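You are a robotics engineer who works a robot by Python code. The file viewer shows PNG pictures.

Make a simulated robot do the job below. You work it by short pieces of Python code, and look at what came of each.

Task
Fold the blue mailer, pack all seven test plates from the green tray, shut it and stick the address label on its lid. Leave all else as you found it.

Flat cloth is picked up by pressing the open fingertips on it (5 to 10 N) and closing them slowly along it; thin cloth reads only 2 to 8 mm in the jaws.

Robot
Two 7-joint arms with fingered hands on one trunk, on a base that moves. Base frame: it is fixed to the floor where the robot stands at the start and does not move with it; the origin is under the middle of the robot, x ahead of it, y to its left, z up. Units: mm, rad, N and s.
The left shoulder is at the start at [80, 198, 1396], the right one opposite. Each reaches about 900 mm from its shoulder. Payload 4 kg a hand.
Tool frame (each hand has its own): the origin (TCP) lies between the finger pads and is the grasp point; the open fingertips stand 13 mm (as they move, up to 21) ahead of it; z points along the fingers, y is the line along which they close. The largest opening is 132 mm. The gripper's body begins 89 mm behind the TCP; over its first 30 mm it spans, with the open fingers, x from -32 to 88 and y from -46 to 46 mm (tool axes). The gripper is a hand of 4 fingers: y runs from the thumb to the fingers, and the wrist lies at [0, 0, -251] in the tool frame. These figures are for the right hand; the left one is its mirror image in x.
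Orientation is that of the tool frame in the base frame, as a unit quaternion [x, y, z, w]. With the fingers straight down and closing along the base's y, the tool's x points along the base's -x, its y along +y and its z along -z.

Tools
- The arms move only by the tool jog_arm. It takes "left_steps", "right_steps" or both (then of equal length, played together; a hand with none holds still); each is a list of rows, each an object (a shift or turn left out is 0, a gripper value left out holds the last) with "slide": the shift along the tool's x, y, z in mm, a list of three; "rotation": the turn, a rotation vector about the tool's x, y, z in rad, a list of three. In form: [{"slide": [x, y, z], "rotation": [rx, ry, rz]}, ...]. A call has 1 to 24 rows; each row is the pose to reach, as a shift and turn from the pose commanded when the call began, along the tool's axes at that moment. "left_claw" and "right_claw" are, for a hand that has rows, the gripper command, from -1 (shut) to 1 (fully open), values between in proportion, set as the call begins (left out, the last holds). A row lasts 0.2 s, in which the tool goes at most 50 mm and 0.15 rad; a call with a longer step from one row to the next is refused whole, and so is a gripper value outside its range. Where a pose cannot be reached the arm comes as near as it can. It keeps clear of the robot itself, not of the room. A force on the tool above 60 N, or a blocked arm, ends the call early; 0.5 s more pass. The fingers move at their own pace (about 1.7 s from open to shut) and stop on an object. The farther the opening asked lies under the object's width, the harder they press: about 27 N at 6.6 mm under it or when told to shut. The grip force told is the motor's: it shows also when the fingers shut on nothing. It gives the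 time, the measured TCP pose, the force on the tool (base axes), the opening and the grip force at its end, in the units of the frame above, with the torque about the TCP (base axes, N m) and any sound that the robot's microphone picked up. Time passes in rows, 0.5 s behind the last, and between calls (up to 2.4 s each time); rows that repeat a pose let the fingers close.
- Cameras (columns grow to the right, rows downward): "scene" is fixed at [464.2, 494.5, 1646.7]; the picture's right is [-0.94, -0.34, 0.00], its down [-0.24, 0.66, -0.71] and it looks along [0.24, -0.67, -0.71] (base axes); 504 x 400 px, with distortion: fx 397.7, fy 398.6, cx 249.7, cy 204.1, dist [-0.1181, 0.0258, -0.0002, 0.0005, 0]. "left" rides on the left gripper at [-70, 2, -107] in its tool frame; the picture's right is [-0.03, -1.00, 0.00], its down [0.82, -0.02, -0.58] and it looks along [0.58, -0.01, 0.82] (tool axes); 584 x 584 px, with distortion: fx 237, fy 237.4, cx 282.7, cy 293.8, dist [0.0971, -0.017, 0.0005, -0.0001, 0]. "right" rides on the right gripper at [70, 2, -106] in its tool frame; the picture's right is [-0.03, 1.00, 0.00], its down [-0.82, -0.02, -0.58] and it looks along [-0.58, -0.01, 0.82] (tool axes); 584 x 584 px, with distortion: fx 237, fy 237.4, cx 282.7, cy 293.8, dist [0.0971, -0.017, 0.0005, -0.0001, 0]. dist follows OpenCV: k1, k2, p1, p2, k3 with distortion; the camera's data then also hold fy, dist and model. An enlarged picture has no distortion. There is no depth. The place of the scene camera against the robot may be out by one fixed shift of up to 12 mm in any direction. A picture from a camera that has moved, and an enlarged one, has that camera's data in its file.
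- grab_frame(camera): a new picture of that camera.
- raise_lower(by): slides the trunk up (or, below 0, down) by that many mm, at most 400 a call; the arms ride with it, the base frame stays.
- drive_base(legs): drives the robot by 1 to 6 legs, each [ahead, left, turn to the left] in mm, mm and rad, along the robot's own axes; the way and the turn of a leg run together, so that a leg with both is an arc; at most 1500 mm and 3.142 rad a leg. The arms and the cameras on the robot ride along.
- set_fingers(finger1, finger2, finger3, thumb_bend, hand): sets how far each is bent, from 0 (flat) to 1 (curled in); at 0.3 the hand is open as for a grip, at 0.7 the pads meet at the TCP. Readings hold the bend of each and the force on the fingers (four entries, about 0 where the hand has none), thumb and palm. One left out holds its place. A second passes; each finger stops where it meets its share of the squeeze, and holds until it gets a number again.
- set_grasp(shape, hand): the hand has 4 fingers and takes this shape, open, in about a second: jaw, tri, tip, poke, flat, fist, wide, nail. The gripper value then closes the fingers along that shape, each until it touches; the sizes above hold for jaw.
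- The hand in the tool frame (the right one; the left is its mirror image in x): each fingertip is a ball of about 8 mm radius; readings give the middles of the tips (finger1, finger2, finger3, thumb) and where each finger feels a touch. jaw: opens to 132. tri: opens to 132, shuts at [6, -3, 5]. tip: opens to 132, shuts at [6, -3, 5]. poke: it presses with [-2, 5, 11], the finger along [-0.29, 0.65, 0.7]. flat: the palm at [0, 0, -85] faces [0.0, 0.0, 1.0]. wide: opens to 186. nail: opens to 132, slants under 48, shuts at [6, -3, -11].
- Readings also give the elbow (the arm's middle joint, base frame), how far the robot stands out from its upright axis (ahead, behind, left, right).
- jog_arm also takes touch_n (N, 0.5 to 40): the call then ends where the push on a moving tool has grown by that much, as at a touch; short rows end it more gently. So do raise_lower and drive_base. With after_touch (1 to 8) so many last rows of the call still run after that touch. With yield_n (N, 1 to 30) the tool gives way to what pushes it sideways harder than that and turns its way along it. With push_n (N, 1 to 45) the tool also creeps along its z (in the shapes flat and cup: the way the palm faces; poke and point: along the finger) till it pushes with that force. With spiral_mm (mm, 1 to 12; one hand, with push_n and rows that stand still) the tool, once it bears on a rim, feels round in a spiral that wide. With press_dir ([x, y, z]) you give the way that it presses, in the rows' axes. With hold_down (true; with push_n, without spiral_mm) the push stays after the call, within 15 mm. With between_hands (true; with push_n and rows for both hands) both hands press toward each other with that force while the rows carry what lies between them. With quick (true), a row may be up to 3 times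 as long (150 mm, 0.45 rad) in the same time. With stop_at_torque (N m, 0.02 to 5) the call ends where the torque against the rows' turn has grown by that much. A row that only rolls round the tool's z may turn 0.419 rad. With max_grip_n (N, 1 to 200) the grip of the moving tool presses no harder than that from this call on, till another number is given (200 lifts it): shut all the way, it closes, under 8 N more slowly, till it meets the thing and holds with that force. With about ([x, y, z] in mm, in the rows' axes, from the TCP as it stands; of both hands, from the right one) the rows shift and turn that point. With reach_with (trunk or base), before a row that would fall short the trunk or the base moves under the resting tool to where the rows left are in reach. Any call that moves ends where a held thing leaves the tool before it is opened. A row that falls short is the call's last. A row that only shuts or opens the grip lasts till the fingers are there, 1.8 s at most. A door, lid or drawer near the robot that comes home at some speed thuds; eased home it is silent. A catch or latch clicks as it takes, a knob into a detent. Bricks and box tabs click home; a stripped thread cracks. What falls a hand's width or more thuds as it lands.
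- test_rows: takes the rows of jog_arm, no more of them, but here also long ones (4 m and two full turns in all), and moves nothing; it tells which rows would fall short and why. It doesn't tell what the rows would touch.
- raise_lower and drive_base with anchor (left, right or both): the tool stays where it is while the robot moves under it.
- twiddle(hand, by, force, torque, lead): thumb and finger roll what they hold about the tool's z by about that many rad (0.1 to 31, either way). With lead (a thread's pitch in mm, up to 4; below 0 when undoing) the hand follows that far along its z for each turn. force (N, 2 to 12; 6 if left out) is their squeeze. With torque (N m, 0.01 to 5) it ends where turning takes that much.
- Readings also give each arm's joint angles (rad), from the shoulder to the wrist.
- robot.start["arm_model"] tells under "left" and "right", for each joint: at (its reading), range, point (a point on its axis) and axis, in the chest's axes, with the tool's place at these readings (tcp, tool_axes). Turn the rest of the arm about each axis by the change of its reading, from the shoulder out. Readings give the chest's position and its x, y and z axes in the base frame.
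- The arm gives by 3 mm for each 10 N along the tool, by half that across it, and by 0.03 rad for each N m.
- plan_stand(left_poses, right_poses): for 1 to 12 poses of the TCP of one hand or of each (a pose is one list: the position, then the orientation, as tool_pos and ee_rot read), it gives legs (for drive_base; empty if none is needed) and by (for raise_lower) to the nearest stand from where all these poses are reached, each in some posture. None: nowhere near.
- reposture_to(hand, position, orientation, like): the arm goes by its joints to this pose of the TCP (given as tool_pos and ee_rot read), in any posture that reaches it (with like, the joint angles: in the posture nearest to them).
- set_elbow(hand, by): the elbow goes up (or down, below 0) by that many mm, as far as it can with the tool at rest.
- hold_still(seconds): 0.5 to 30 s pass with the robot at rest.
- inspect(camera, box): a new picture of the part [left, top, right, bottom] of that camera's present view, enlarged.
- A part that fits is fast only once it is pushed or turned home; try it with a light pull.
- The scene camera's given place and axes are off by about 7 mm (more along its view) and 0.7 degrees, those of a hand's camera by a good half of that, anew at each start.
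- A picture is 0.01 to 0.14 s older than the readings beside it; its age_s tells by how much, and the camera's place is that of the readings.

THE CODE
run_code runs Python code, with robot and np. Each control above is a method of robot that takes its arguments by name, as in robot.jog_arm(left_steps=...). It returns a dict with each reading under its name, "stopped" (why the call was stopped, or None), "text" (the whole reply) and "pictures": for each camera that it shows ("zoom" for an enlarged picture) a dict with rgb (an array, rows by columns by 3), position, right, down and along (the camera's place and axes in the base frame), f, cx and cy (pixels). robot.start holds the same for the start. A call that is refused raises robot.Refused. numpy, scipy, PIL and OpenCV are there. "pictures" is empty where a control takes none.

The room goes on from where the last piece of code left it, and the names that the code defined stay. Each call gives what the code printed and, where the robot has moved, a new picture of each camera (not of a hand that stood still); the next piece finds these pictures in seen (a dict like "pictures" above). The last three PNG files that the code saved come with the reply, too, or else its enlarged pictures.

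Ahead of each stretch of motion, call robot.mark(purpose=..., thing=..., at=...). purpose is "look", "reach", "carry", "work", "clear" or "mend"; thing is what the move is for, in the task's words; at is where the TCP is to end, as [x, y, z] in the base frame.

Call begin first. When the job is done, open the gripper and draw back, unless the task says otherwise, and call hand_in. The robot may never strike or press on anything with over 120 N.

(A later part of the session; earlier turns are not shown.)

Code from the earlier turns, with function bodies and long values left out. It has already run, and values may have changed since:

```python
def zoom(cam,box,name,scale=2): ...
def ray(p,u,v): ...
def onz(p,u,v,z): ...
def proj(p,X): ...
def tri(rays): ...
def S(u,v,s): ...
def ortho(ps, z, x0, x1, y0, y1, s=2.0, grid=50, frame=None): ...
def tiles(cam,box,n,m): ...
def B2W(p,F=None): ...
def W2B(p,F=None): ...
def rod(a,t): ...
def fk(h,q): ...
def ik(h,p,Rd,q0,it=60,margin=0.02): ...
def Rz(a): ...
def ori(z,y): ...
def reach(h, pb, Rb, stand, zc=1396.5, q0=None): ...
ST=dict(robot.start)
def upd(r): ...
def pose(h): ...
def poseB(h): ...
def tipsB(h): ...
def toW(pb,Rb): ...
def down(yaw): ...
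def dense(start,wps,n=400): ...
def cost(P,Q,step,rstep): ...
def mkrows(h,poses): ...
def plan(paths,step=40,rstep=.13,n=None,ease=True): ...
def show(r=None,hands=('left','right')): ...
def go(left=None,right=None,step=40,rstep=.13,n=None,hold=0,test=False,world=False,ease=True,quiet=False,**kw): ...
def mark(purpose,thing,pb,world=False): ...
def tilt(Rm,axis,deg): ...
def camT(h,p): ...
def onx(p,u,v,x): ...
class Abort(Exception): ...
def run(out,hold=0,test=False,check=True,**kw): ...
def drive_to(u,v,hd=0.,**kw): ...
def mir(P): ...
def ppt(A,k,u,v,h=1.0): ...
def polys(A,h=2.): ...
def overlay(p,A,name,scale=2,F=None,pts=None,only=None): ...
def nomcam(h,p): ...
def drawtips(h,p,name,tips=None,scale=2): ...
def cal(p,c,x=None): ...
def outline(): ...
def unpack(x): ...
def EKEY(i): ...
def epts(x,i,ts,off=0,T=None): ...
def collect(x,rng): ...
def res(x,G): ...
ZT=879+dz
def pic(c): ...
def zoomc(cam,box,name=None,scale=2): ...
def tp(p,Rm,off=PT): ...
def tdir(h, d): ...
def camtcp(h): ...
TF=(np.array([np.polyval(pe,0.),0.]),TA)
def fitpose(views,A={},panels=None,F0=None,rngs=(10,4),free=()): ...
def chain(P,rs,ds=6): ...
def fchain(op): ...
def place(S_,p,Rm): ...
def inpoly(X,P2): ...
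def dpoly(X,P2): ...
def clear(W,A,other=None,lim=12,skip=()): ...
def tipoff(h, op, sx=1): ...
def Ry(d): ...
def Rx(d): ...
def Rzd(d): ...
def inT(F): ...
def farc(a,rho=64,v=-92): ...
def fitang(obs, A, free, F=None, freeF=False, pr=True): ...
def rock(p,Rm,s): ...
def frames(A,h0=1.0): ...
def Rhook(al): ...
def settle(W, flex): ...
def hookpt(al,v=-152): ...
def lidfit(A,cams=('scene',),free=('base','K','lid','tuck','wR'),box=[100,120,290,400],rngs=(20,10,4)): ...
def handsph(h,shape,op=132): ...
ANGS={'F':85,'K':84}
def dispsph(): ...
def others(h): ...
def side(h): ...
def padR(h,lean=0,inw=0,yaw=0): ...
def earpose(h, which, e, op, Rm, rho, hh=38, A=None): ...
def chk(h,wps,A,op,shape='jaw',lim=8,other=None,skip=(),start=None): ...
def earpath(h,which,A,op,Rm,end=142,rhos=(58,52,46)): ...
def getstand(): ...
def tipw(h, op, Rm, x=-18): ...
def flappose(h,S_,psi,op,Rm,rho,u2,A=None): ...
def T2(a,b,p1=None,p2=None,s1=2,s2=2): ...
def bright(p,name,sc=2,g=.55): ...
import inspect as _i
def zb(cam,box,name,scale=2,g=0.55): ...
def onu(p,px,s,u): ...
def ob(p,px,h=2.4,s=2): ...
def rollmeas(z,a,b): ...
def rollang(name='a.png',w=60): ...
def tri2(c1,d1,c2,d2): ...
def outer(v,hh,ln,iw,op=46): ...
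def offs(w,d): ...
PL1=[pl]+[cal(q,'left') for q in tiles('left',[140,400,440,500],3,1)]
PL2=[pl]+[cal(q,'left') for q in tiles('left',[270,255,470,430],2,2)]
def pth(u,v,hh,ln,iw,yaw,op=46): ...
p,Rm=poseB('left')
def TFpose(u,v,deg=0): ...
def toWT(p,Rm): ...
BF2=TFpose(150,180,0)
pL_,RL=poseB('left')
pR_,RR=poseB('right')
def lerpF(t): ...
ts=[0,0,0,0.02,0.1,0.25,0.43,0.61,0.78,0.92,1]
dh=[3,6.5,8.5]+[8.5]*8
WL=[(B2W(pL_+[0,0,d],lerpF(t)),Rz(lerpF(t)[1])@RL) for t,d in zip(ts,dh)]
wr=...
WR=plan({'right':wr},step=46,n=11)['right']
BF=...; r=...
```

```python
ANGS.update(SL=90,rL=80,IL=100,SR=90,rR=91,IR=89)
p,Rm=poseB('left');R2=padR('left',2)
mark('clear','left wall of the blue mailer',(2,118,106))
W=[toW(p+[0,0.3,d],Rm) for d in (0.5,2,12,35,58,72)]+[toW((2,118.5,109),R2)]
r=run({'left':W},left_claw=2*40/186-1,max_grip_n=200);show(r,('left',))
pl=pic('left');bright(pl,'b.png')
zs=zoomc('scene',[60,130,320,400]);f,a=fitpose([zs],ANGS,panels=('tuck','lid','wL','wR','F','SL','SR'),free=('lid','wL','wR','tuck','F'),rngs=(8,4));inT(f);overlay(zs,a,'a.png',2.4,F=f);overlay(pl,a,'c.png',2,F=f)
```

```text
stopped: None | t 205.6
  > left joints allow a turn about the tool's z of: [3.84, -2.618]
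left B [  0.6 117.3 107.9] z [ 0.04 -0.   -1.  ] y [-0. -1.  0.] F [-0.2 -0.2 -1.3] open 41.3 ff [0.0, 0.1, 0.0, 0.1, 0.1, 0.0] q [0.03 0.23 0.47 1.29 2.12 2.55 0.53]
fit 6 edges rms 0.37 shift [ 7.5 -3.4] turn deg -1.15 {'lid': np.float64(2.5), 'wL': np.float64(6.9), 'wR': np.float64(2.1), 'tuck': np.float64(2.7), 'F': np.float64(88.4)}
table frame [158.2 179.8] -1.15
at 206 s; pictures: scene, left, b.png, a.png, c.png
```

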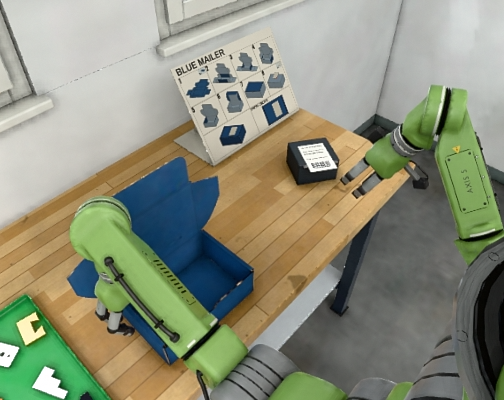

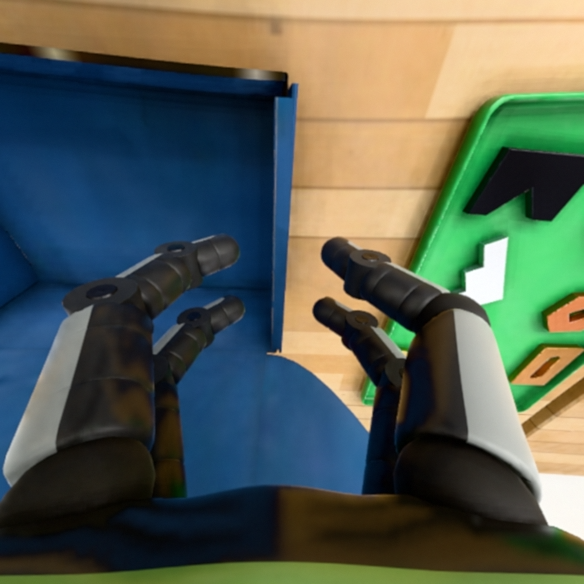

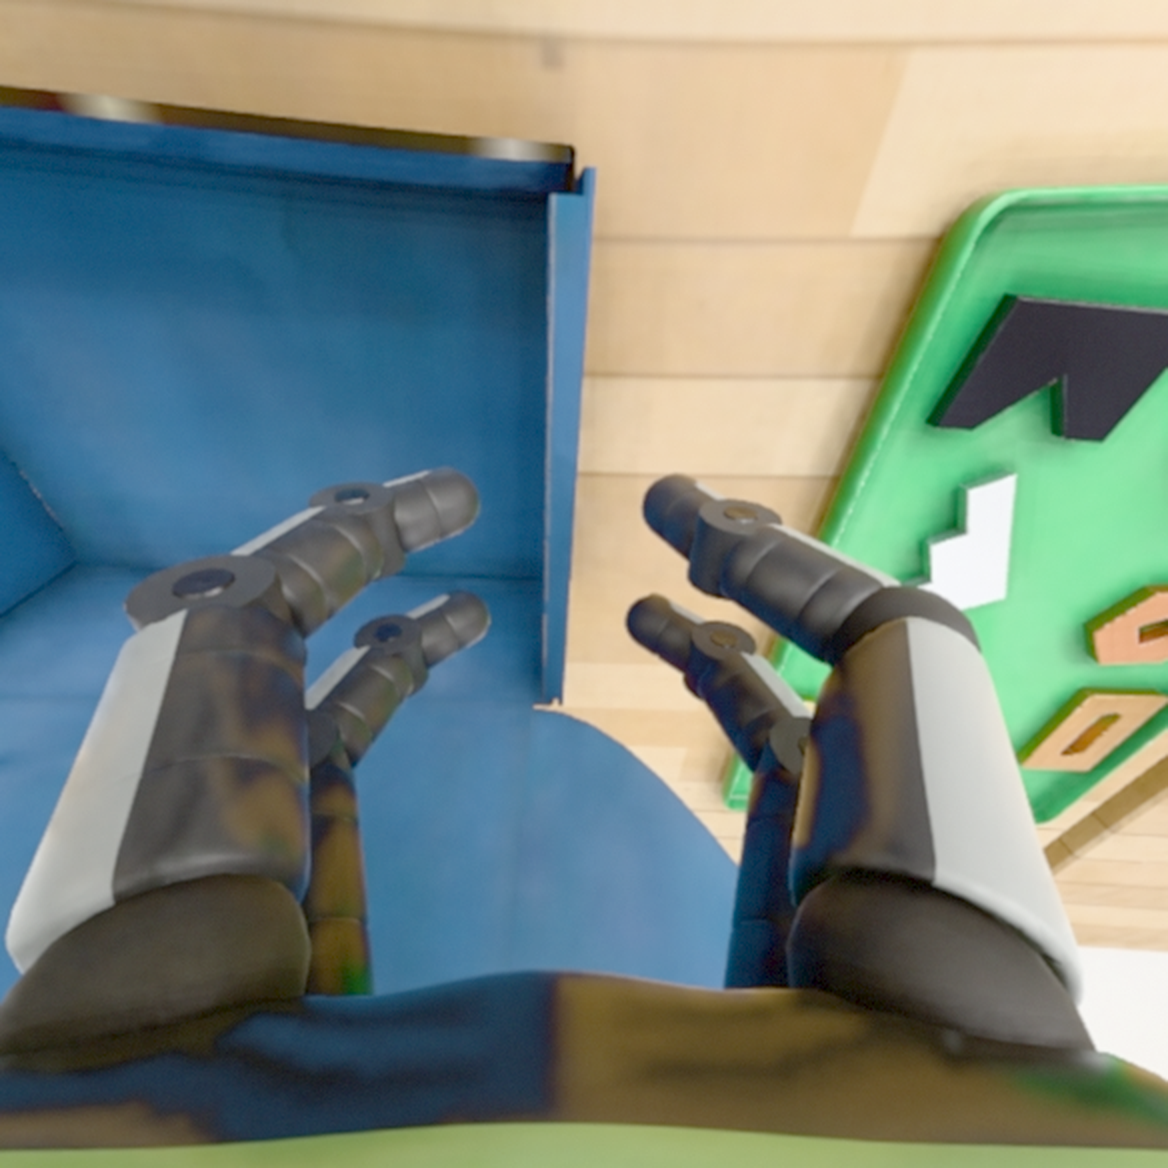

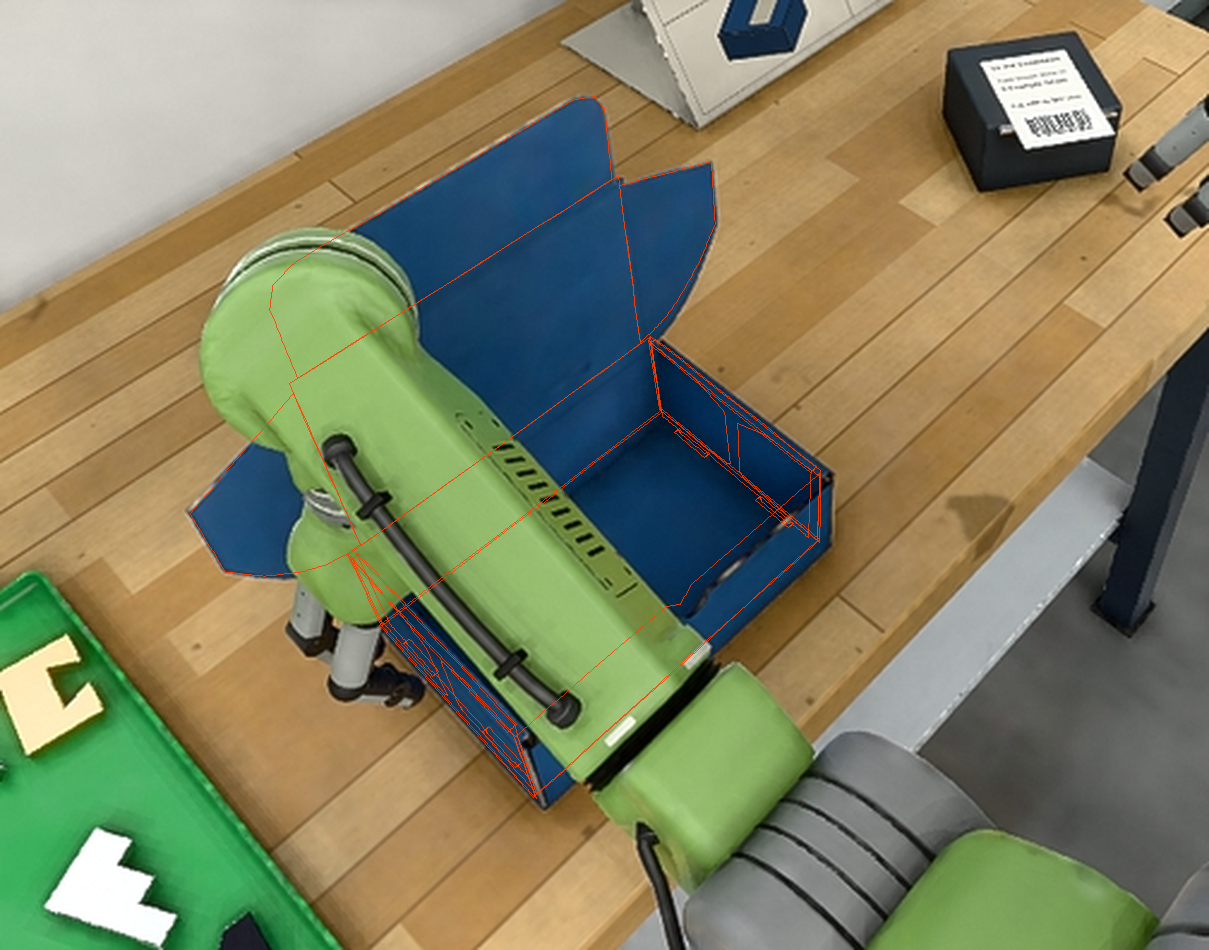

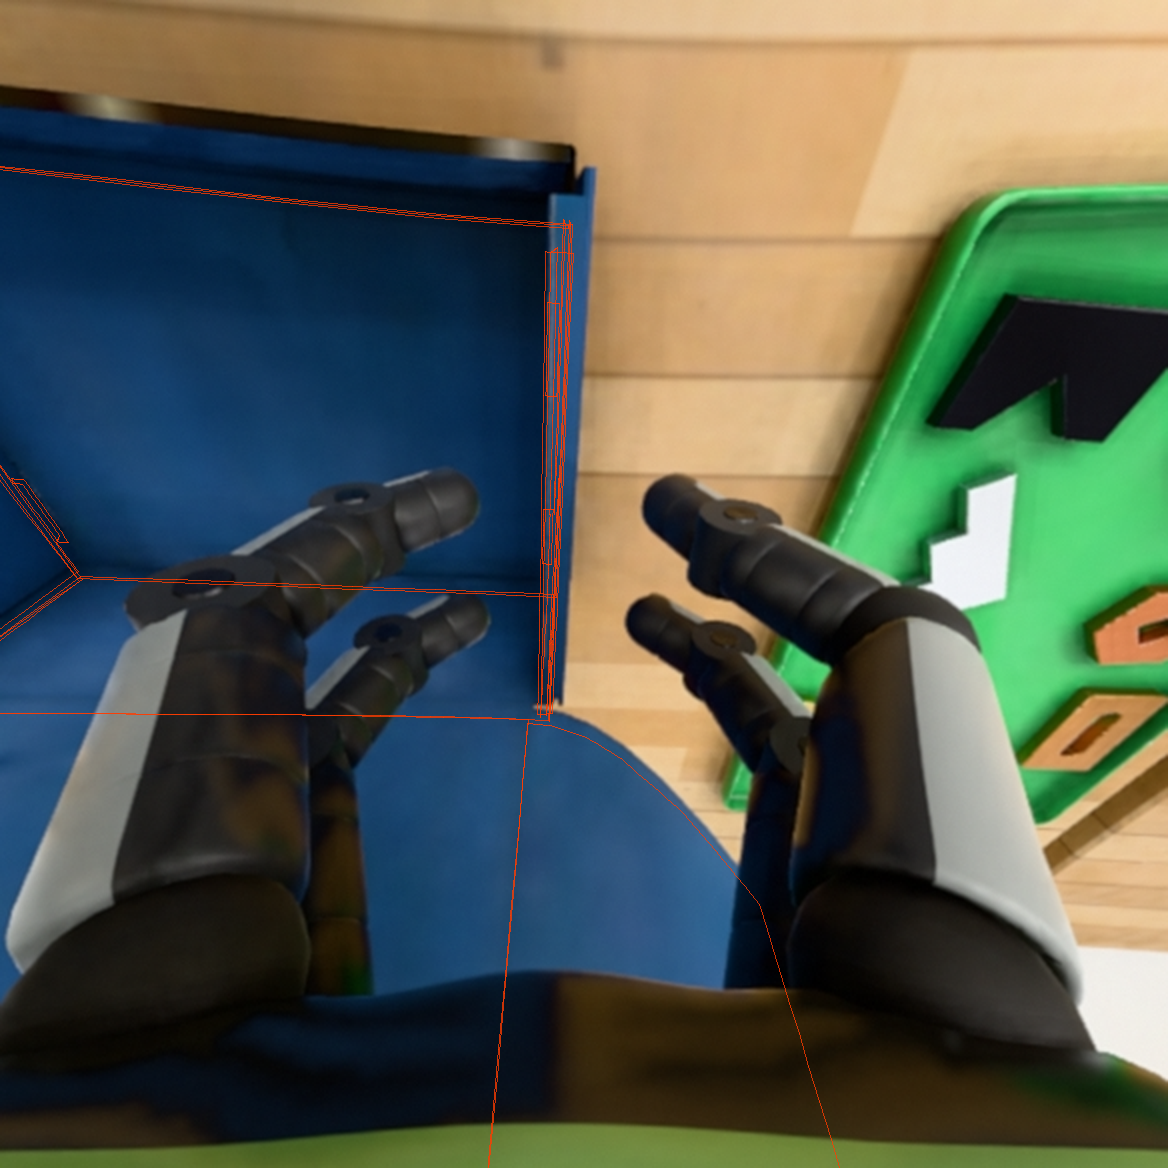

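```python
import inspect as _i
print(poseB('left'), poseB('right'))
print(ST.keys())
p=pic('scene'); bright(p,'s.png')
p2=pic('left'); bright(p2,'l.png')
```

```text
(array([  0.56574449, 117.30603393, 107.90419629]), array([[ 0.99913428, -0.00154366,  0.04157304],
       [-0.00138096, -0.99999128, -0.0039422 ],
       [ 0.04157876,  0.00388138, -0.99912769]])) (array([-152.03854508, -367.43940525,  210.10419629]), array([[-0.88634285, -0.00148893,  0.46302715],
       [-0.00554455,  0.99995726, -0.00739808],
       [-0.46299634, -0.00912452, -0.88631322]]))
dict_keys(['stopped', 'text', 'time', 'left_tool_pos', 'left_ee_rot', 'left_force', 'left_moment', 'left_opening', 'left_gripper_force', 'left_shape', 'left_bend', 'left_finger forces', 'left_fingertips', 'left_joint angles', 'left_elbow', 'right_tool_pos', 'right_ee_rot', 'right_force', 'right_moment', 'right_opening', 'right_gripper_force', 'right_shape', 'right_bend', 'right_finger forces', 'right_fingertips', 'right_joint angles', 'right_elbow', 'trunk travel left (down, up)', 'robot x, y, heading', 'stands out', 'chest position', 'chest axes', 'pictures', 'arm_model', 'right hand out of reach, approached as far as the arm can', "left joints allow a turn about the tool's z of", "right joints allow a turn about the tool's z of", 'left_still pressing with', 'left_touch', 'stopped in row 6 (right hand)', 'left_mean force', 'right_mean force', 'right_touch', 'right_still pressing with', 'heard', 'stopped in row 9 (right hand)', 'stopped in row 1 (right hand)'])
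at 206 s; pictures: s.png, l.png
```

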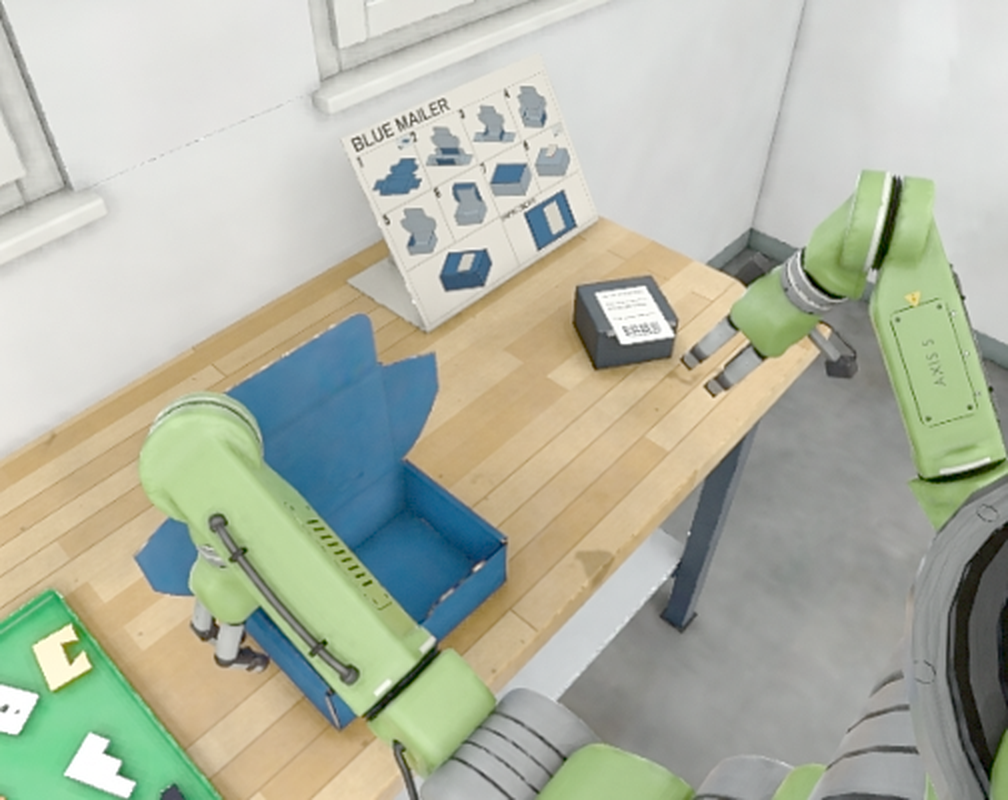

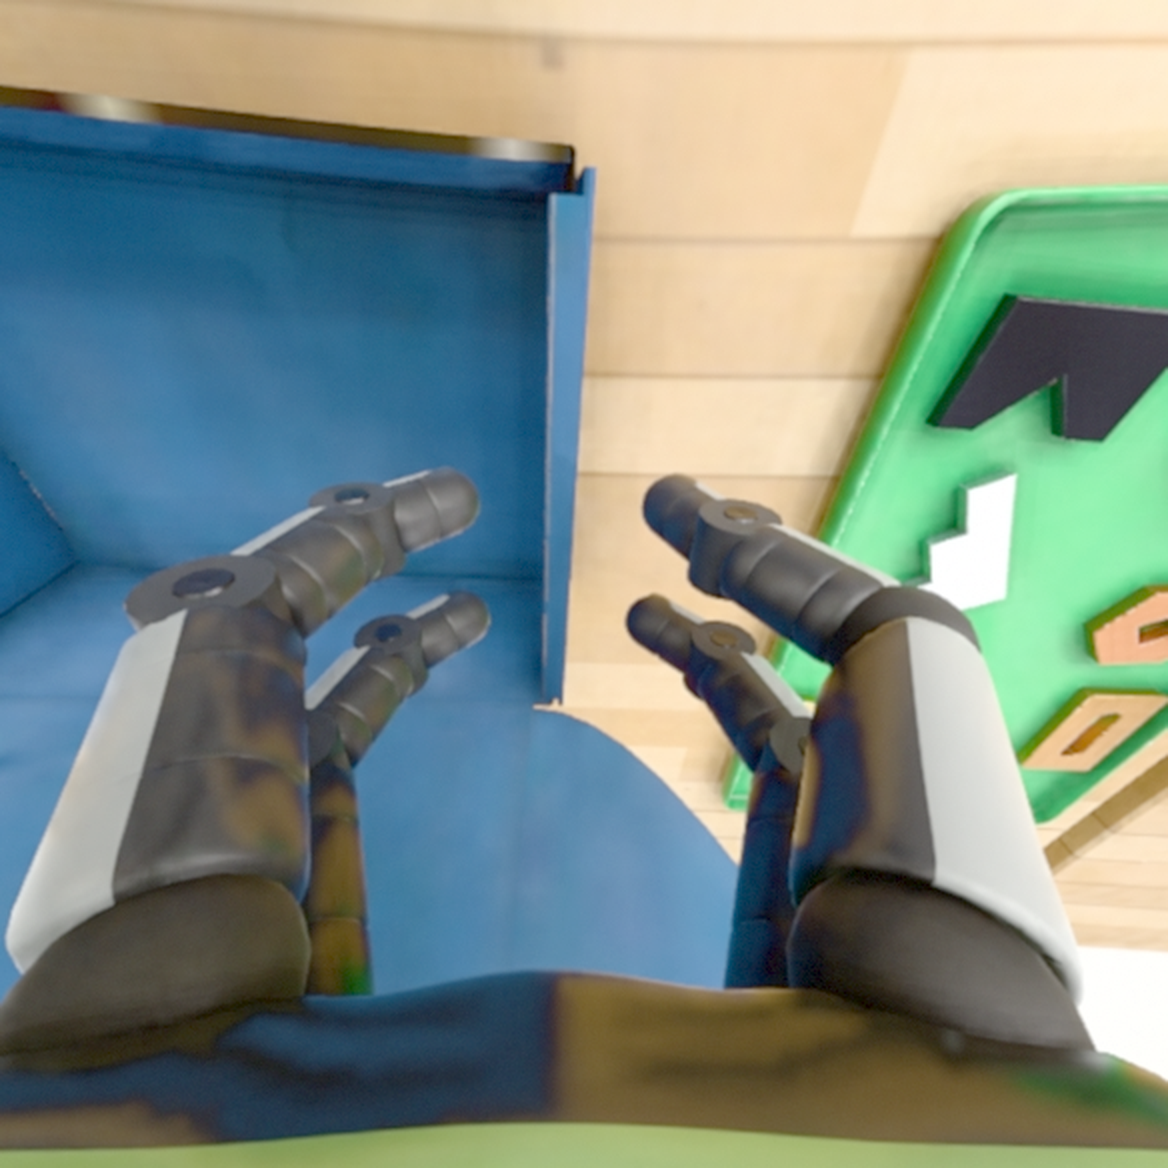

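```python
a=zb('left',[220,50,340,170],'a.png',2,0.6)
b=zoomc('scene',[160,20,310,170],'b.png',2)
c=zb('right',[0,100,584,584],'c.png',2,0.6)
print(ST['left_fingertips'],ST['left_opening'])
print(tipsB('left'))
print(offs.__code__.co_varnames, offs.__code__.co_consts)
```

```text
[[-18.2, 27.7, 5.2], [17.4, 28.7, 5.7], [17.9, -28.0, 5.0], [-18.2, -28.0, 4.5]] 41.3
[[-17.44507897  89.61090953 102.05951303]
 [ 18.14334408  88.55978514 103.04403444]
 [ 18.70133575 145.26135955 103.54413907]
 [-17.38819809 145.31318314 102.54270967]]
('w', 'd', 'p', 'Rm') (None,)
at 206 s; pictures: a.png, b.png, c.png
```

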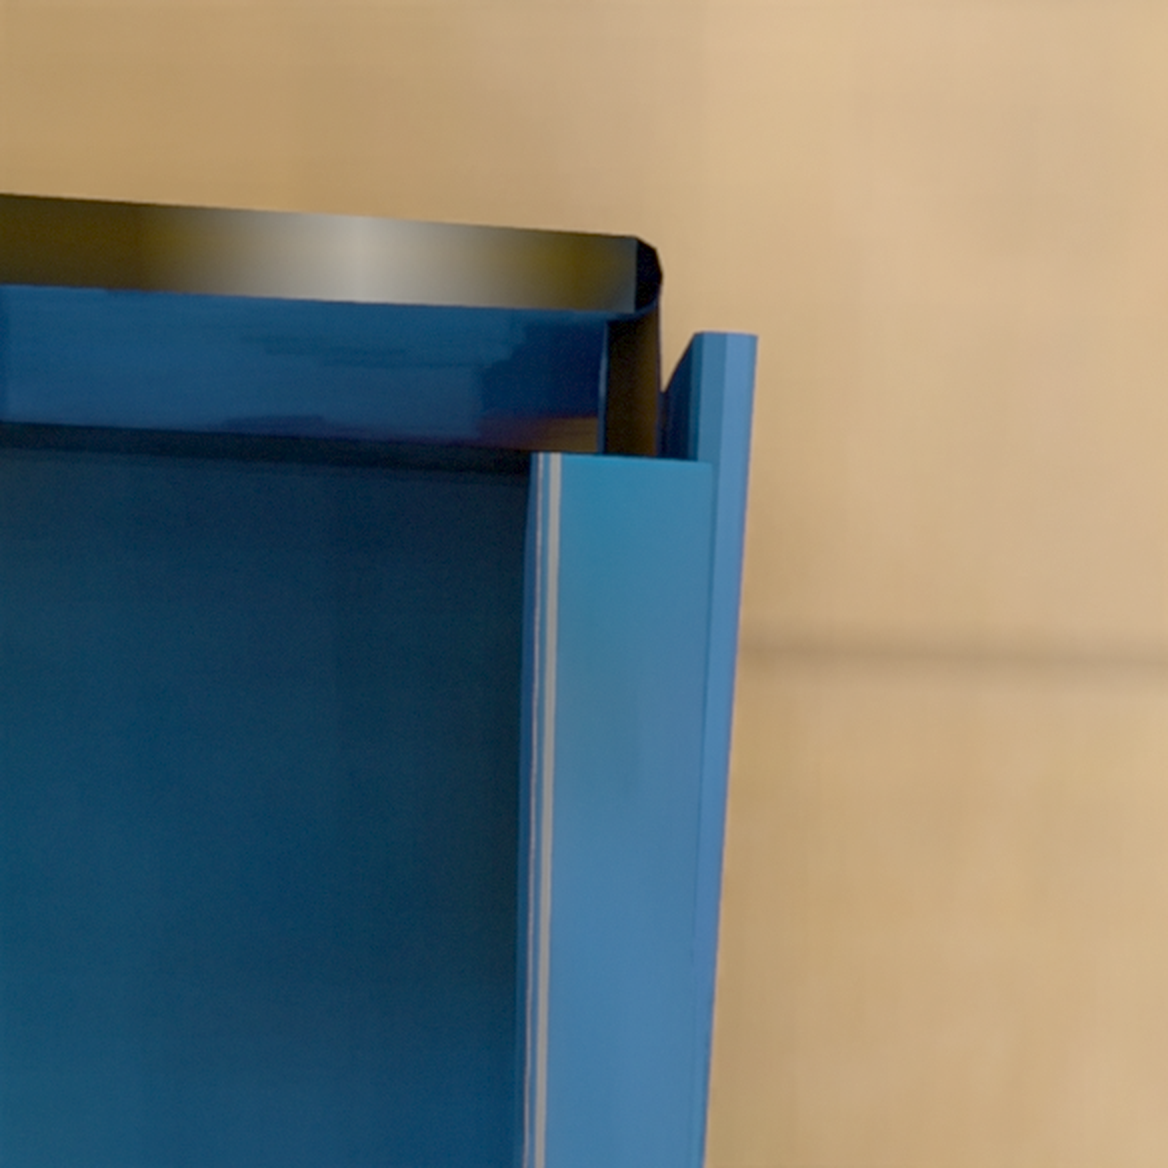

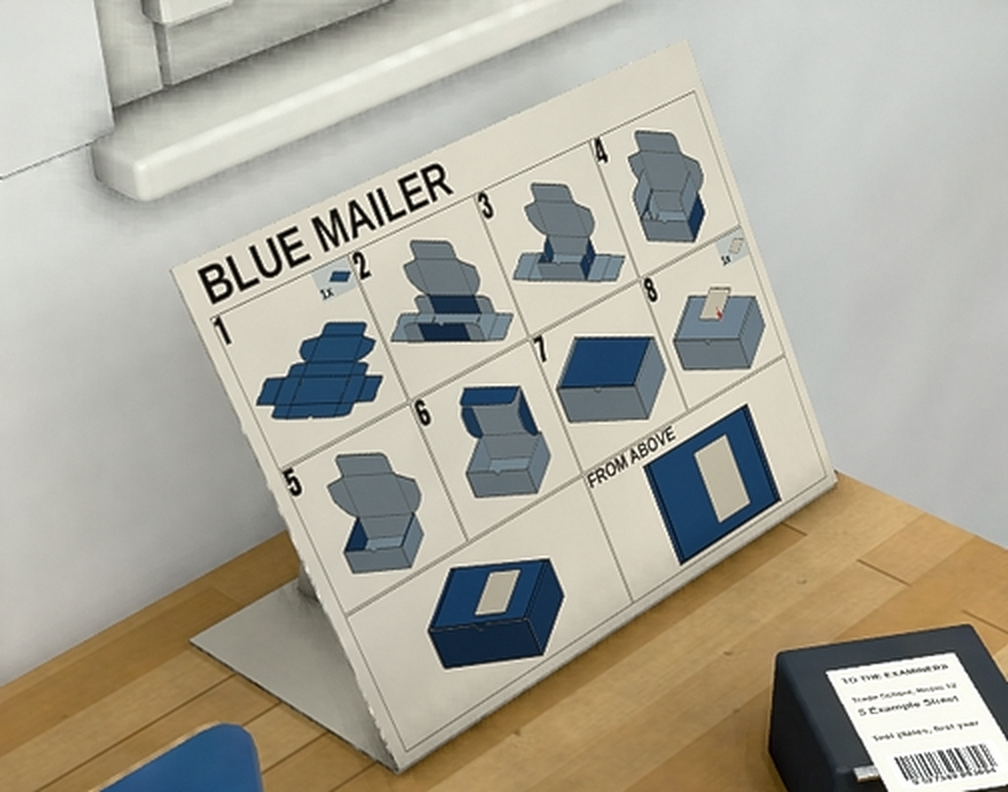

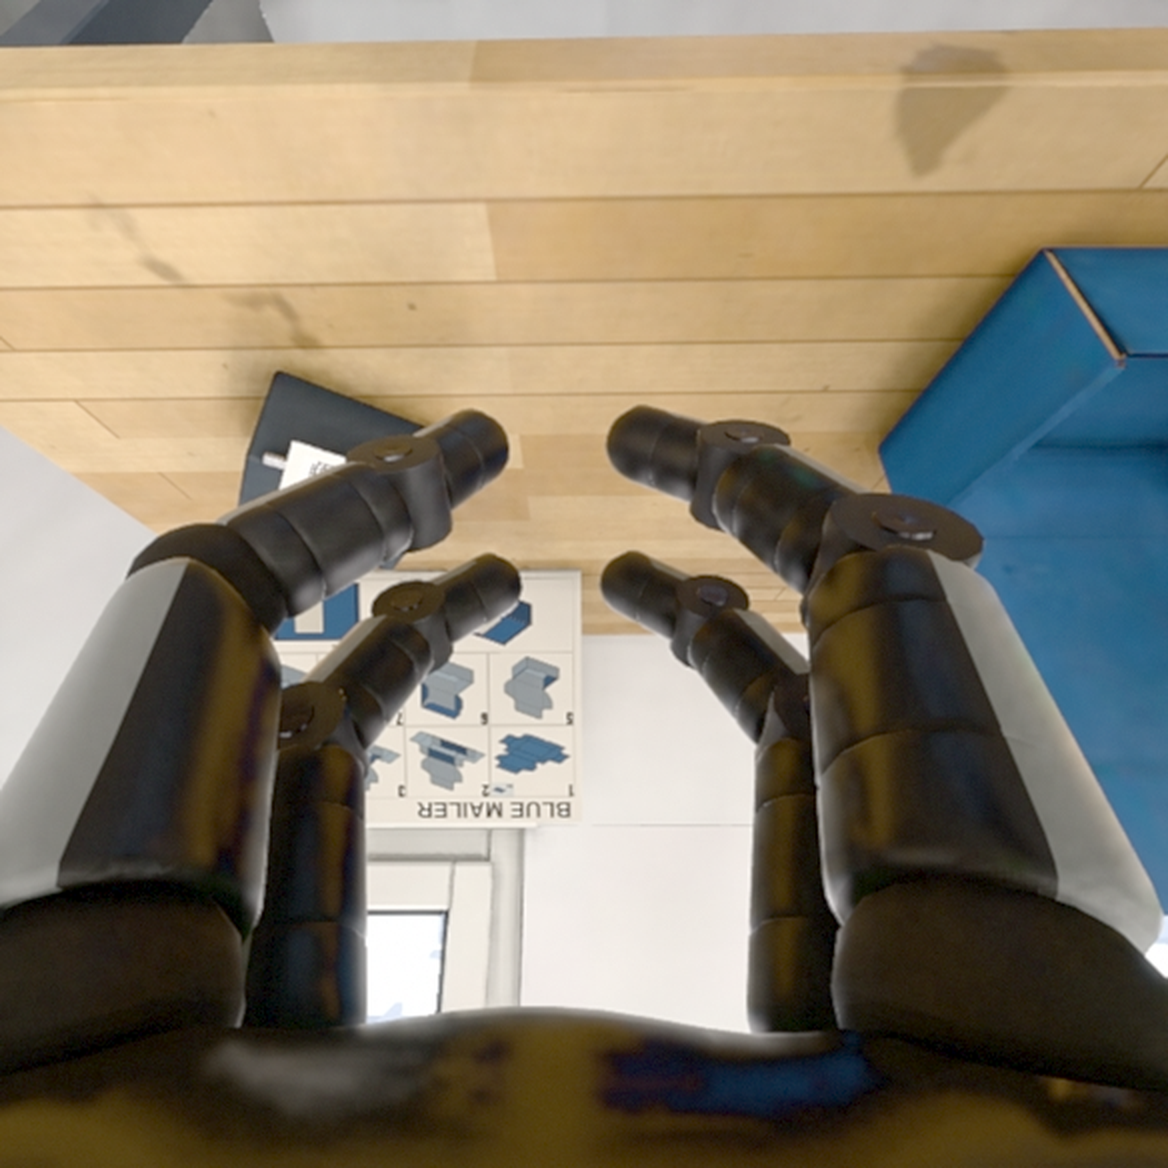

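```python
for nm,px in [('inner end',(533,453)),('inner lower',(520,1100)),('outer top end',(755,335)),('outer low',(708,1150)),('F corner',(637,237)),('F inner',(635,312)),('F left',(10,195))]:
    print(nm, np.round(ob(a,px,83.5,2),1))
p2=pic('left')
a2=zb('left',[240,300,320,380],'a.png',2,0.6)
```

```text
inner end [-74.  115.6  83.5]
inner lower [-50.3 115.1  83.5]
outer top end [-78.  124.3  83.5]
outer low [-48.4 124.   83.5]
F corner [-80.7 119.6  83.5]
F inner [-78.5 119.5  83.5]
F left [-81.3  95.3  83.5]
at 206 s; pictures: a.png
```

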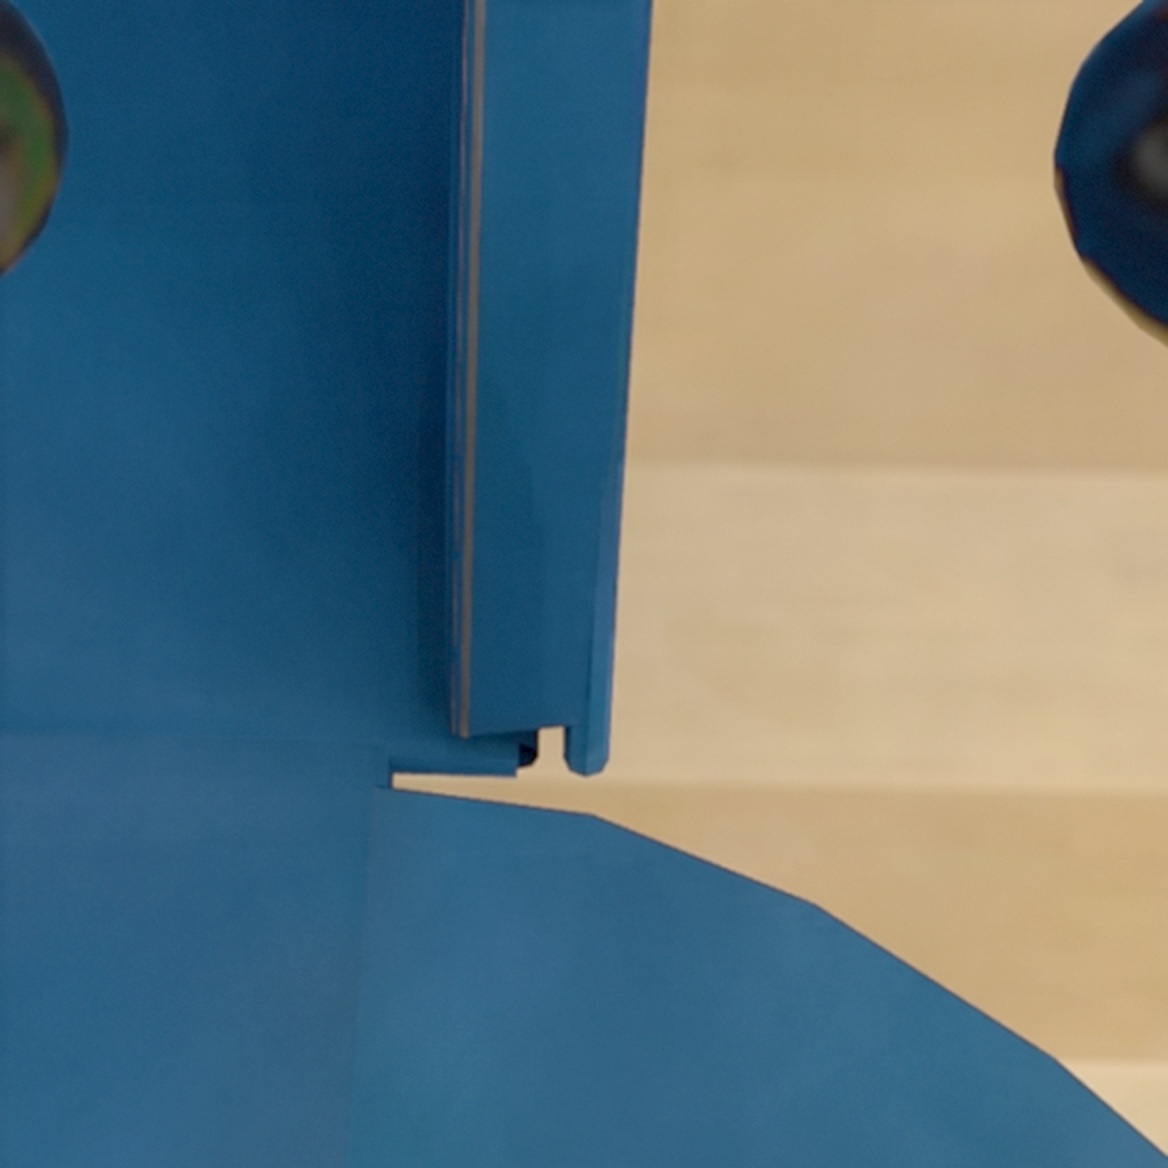

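```python
for nm,px in [('inner end',(451,735)),('outer end',(608,765)),('lid corner',(392,788)),('inner near',(466,10)),('outer near',(651,10))]:
    print(nm, np.round(ob(a2,px,83.5,2),1))
print(inT(BF))
```

```text
inner end [ 77.  113.5  83.5]
outer end [ 79.2 122.1  83.5]
lid corner [ 81.6 110.3  83.5]
inner near [ 26.6 114.4  83.5]
outer near [ 26.3 122.7  83.5]
table frame [150. 180.] 0.0
None
at 206 s; pictures: none, as the robot has not moved
```

```python
RL=padR('left',0)
mark('work','blue mailer: press left double wall home',[0,120.5,96])
W=[((0,119.0,107),RL),((0,120.5,106),RL),((0,120.5,104),RL),((0,120.5,100),RL)]+[((0,120.5,h),RL) for h in (96,92,88,84,80,76,72)]
out={'left':[toW(np.array(p,float),R) for p,R in W]}
r=run(out,left_claw=-1,touch_n=31)
show(r,('left',))
print(tipsB('left'))
```

```text
stopped: None | t 208.3
  > left joints allow a turn about the tool's z of: [3.84, -2.443]
left B [ -0.5 120.1  86.1] z [ 0.02 -0.   -1.  ] y [ 0. -1.  0.] F [-4.6  1.4 30. ] open 6.9 ff [11.2, 11.7, 14.4, 0.1, 10.0, 0.1] q [0.04 0.27 0.39 1.26 2.19 2.45 0.6 ]
[[-18.19486222 109.16108118  82.08129358]
 [ 17.61975484 109.06290279  81.6413329 ]
 [ 18.05576891 128.26443152  82.14251755]
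 [-20.05519753 129.15593114  82.23981072]]
at 208 s; pictures: scene, right, left
```

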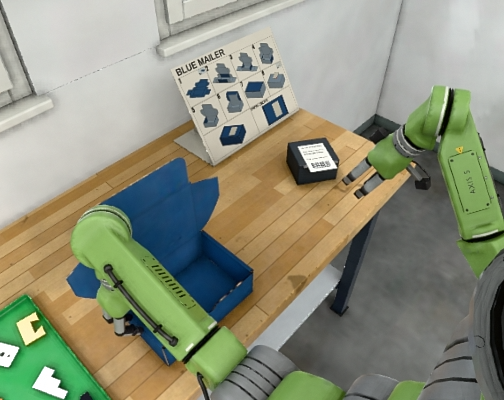

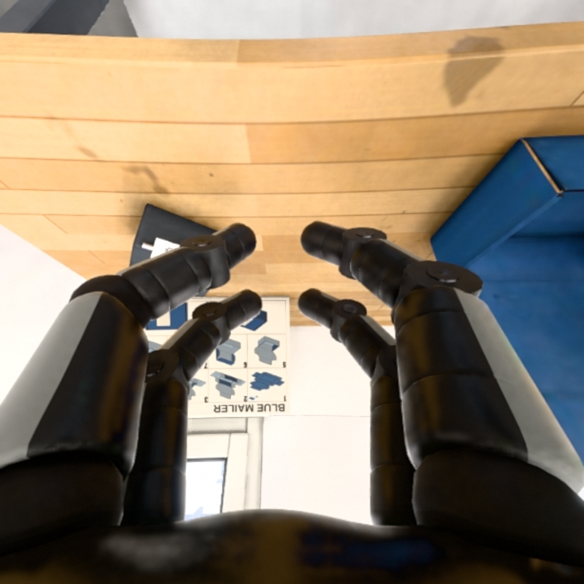

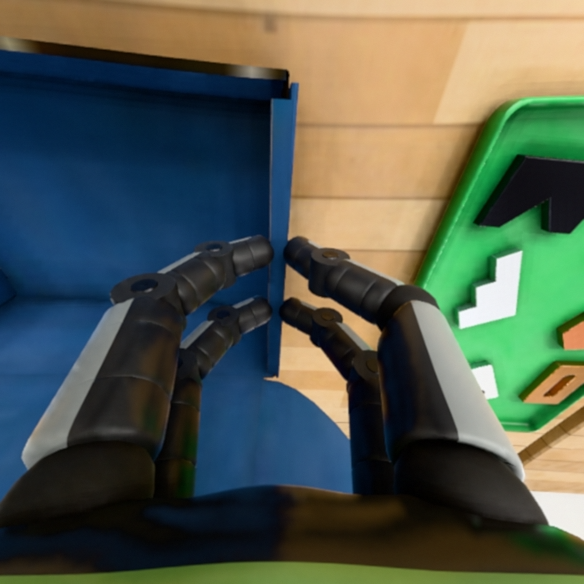

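```python
a=zb('left',[240,50,320,130],'a.png',2,0.6)
a2=zb('left',[235,320,315,400],'b.png',2,0.6)
c=zb('right',[480,100,584,260],'c.png',2,0.6)
print(ST['left_touch'])
```

```text
[[-17.9, 6.1, 5.7], [18.7, 6.7, 6.8], [17.2, -3.1, 4.9], [-18.7, -4.3, 4.8]]
at 208 s; pictures: a.png, b.png, c.png
```

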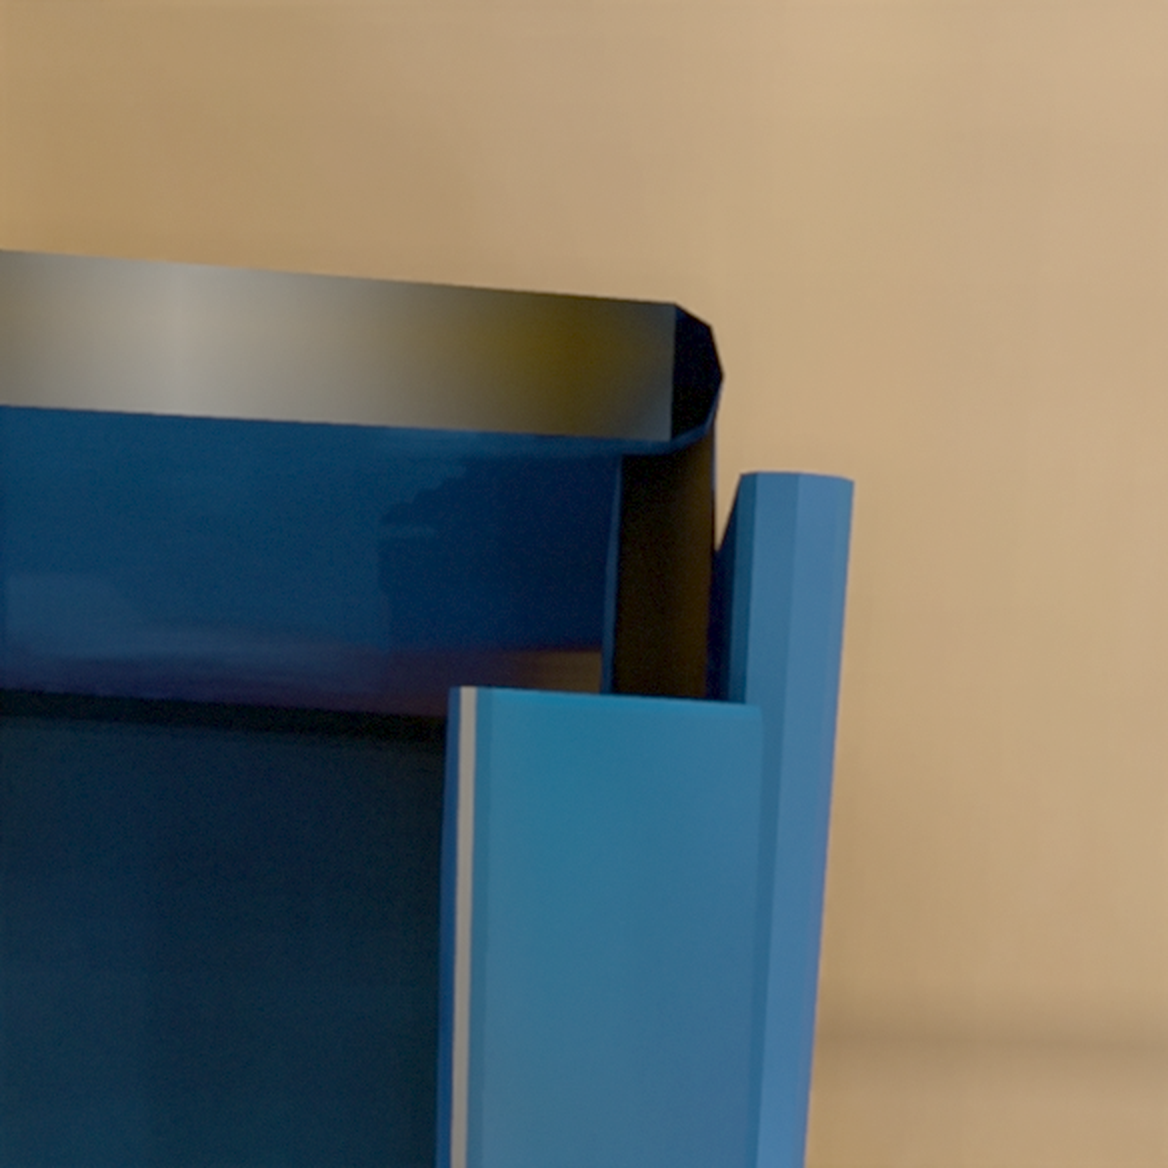

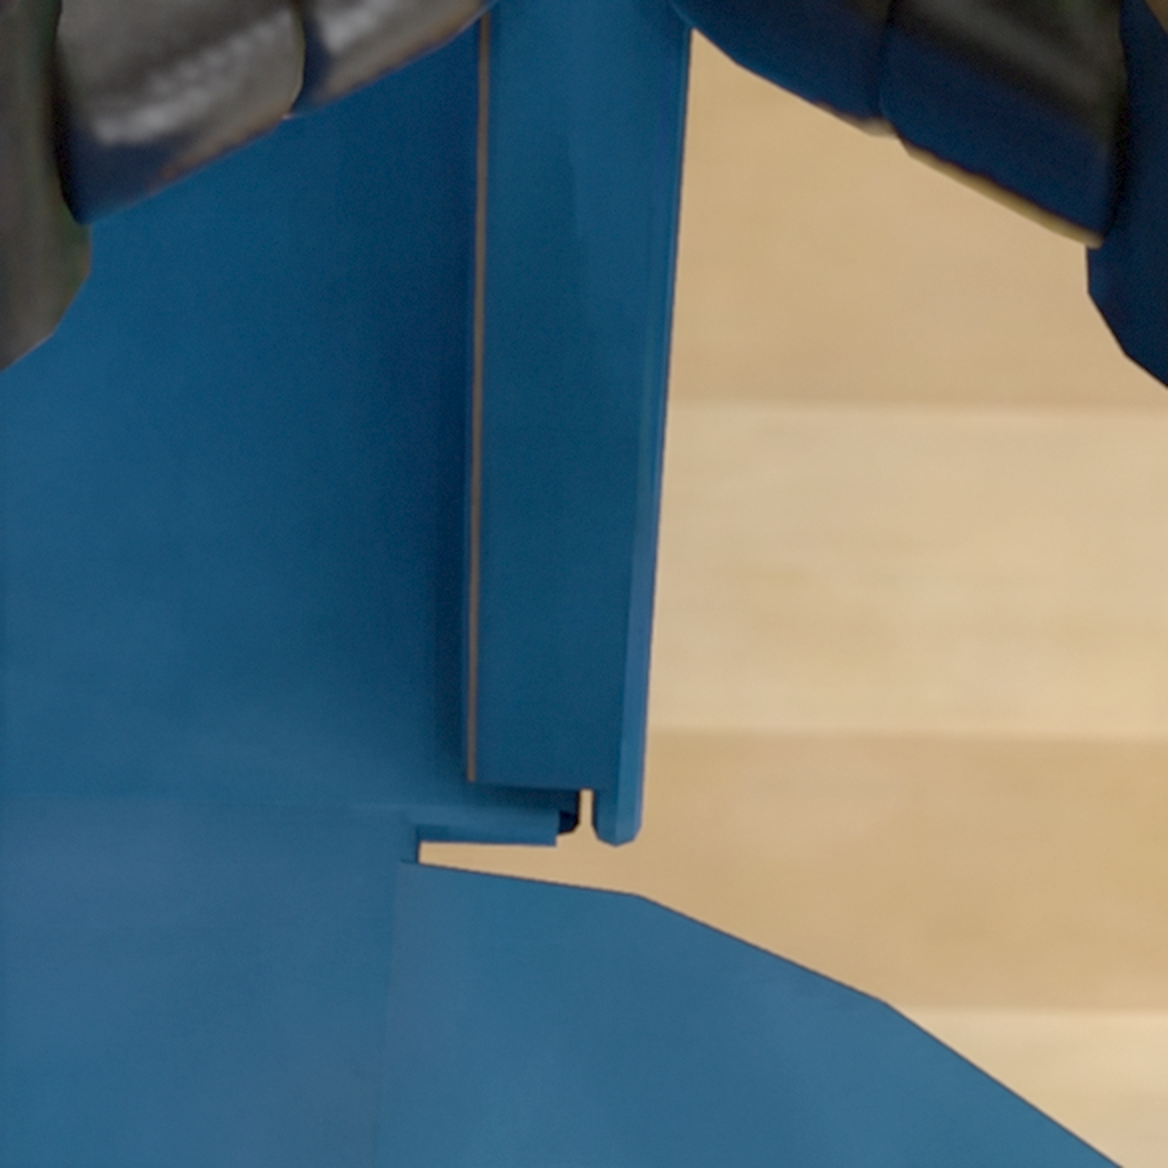

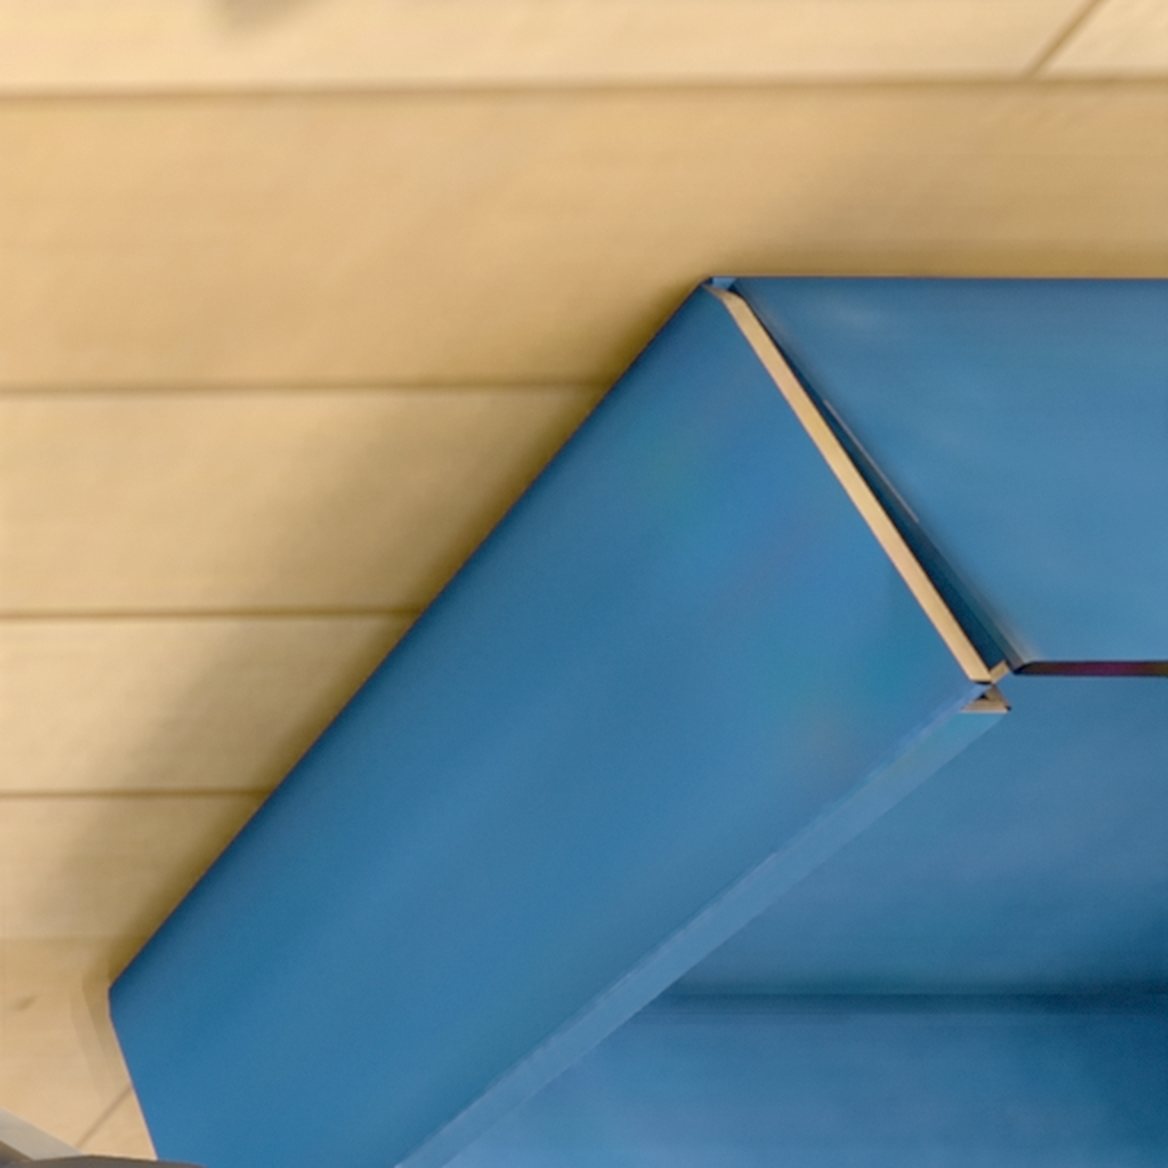

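```python
from PIL import Image
print(type(PL2), len(PL2), [ (q['rgb'].shape) for q in PL2], np.round(W2B(np.array(PL2[0]['position']),TF),1))
print(type(PL1), len(PL1), np.round(W2B(np.array(PL1[0]['position']),TF),1))
im=ortho(PL2,ZT+10,40,480,400,760,2.4,50,TF)
print(type(im))
im.save('o.png') if hasattr(im,'save') else Image.fromarray(im).save('o.png')
```

```text
<class 'list'> 5 [(584, 584, 3), (584, 584, 3), (584, 584, 3), (584, 584, 3), (584, 584, 3)] [-56.4 431.9 186.1]
<class 'list'> 4 [-112.8  518.6   71.3]
<class 'PIL.Image.Image'>
at 208 s; pictures: o.png
```

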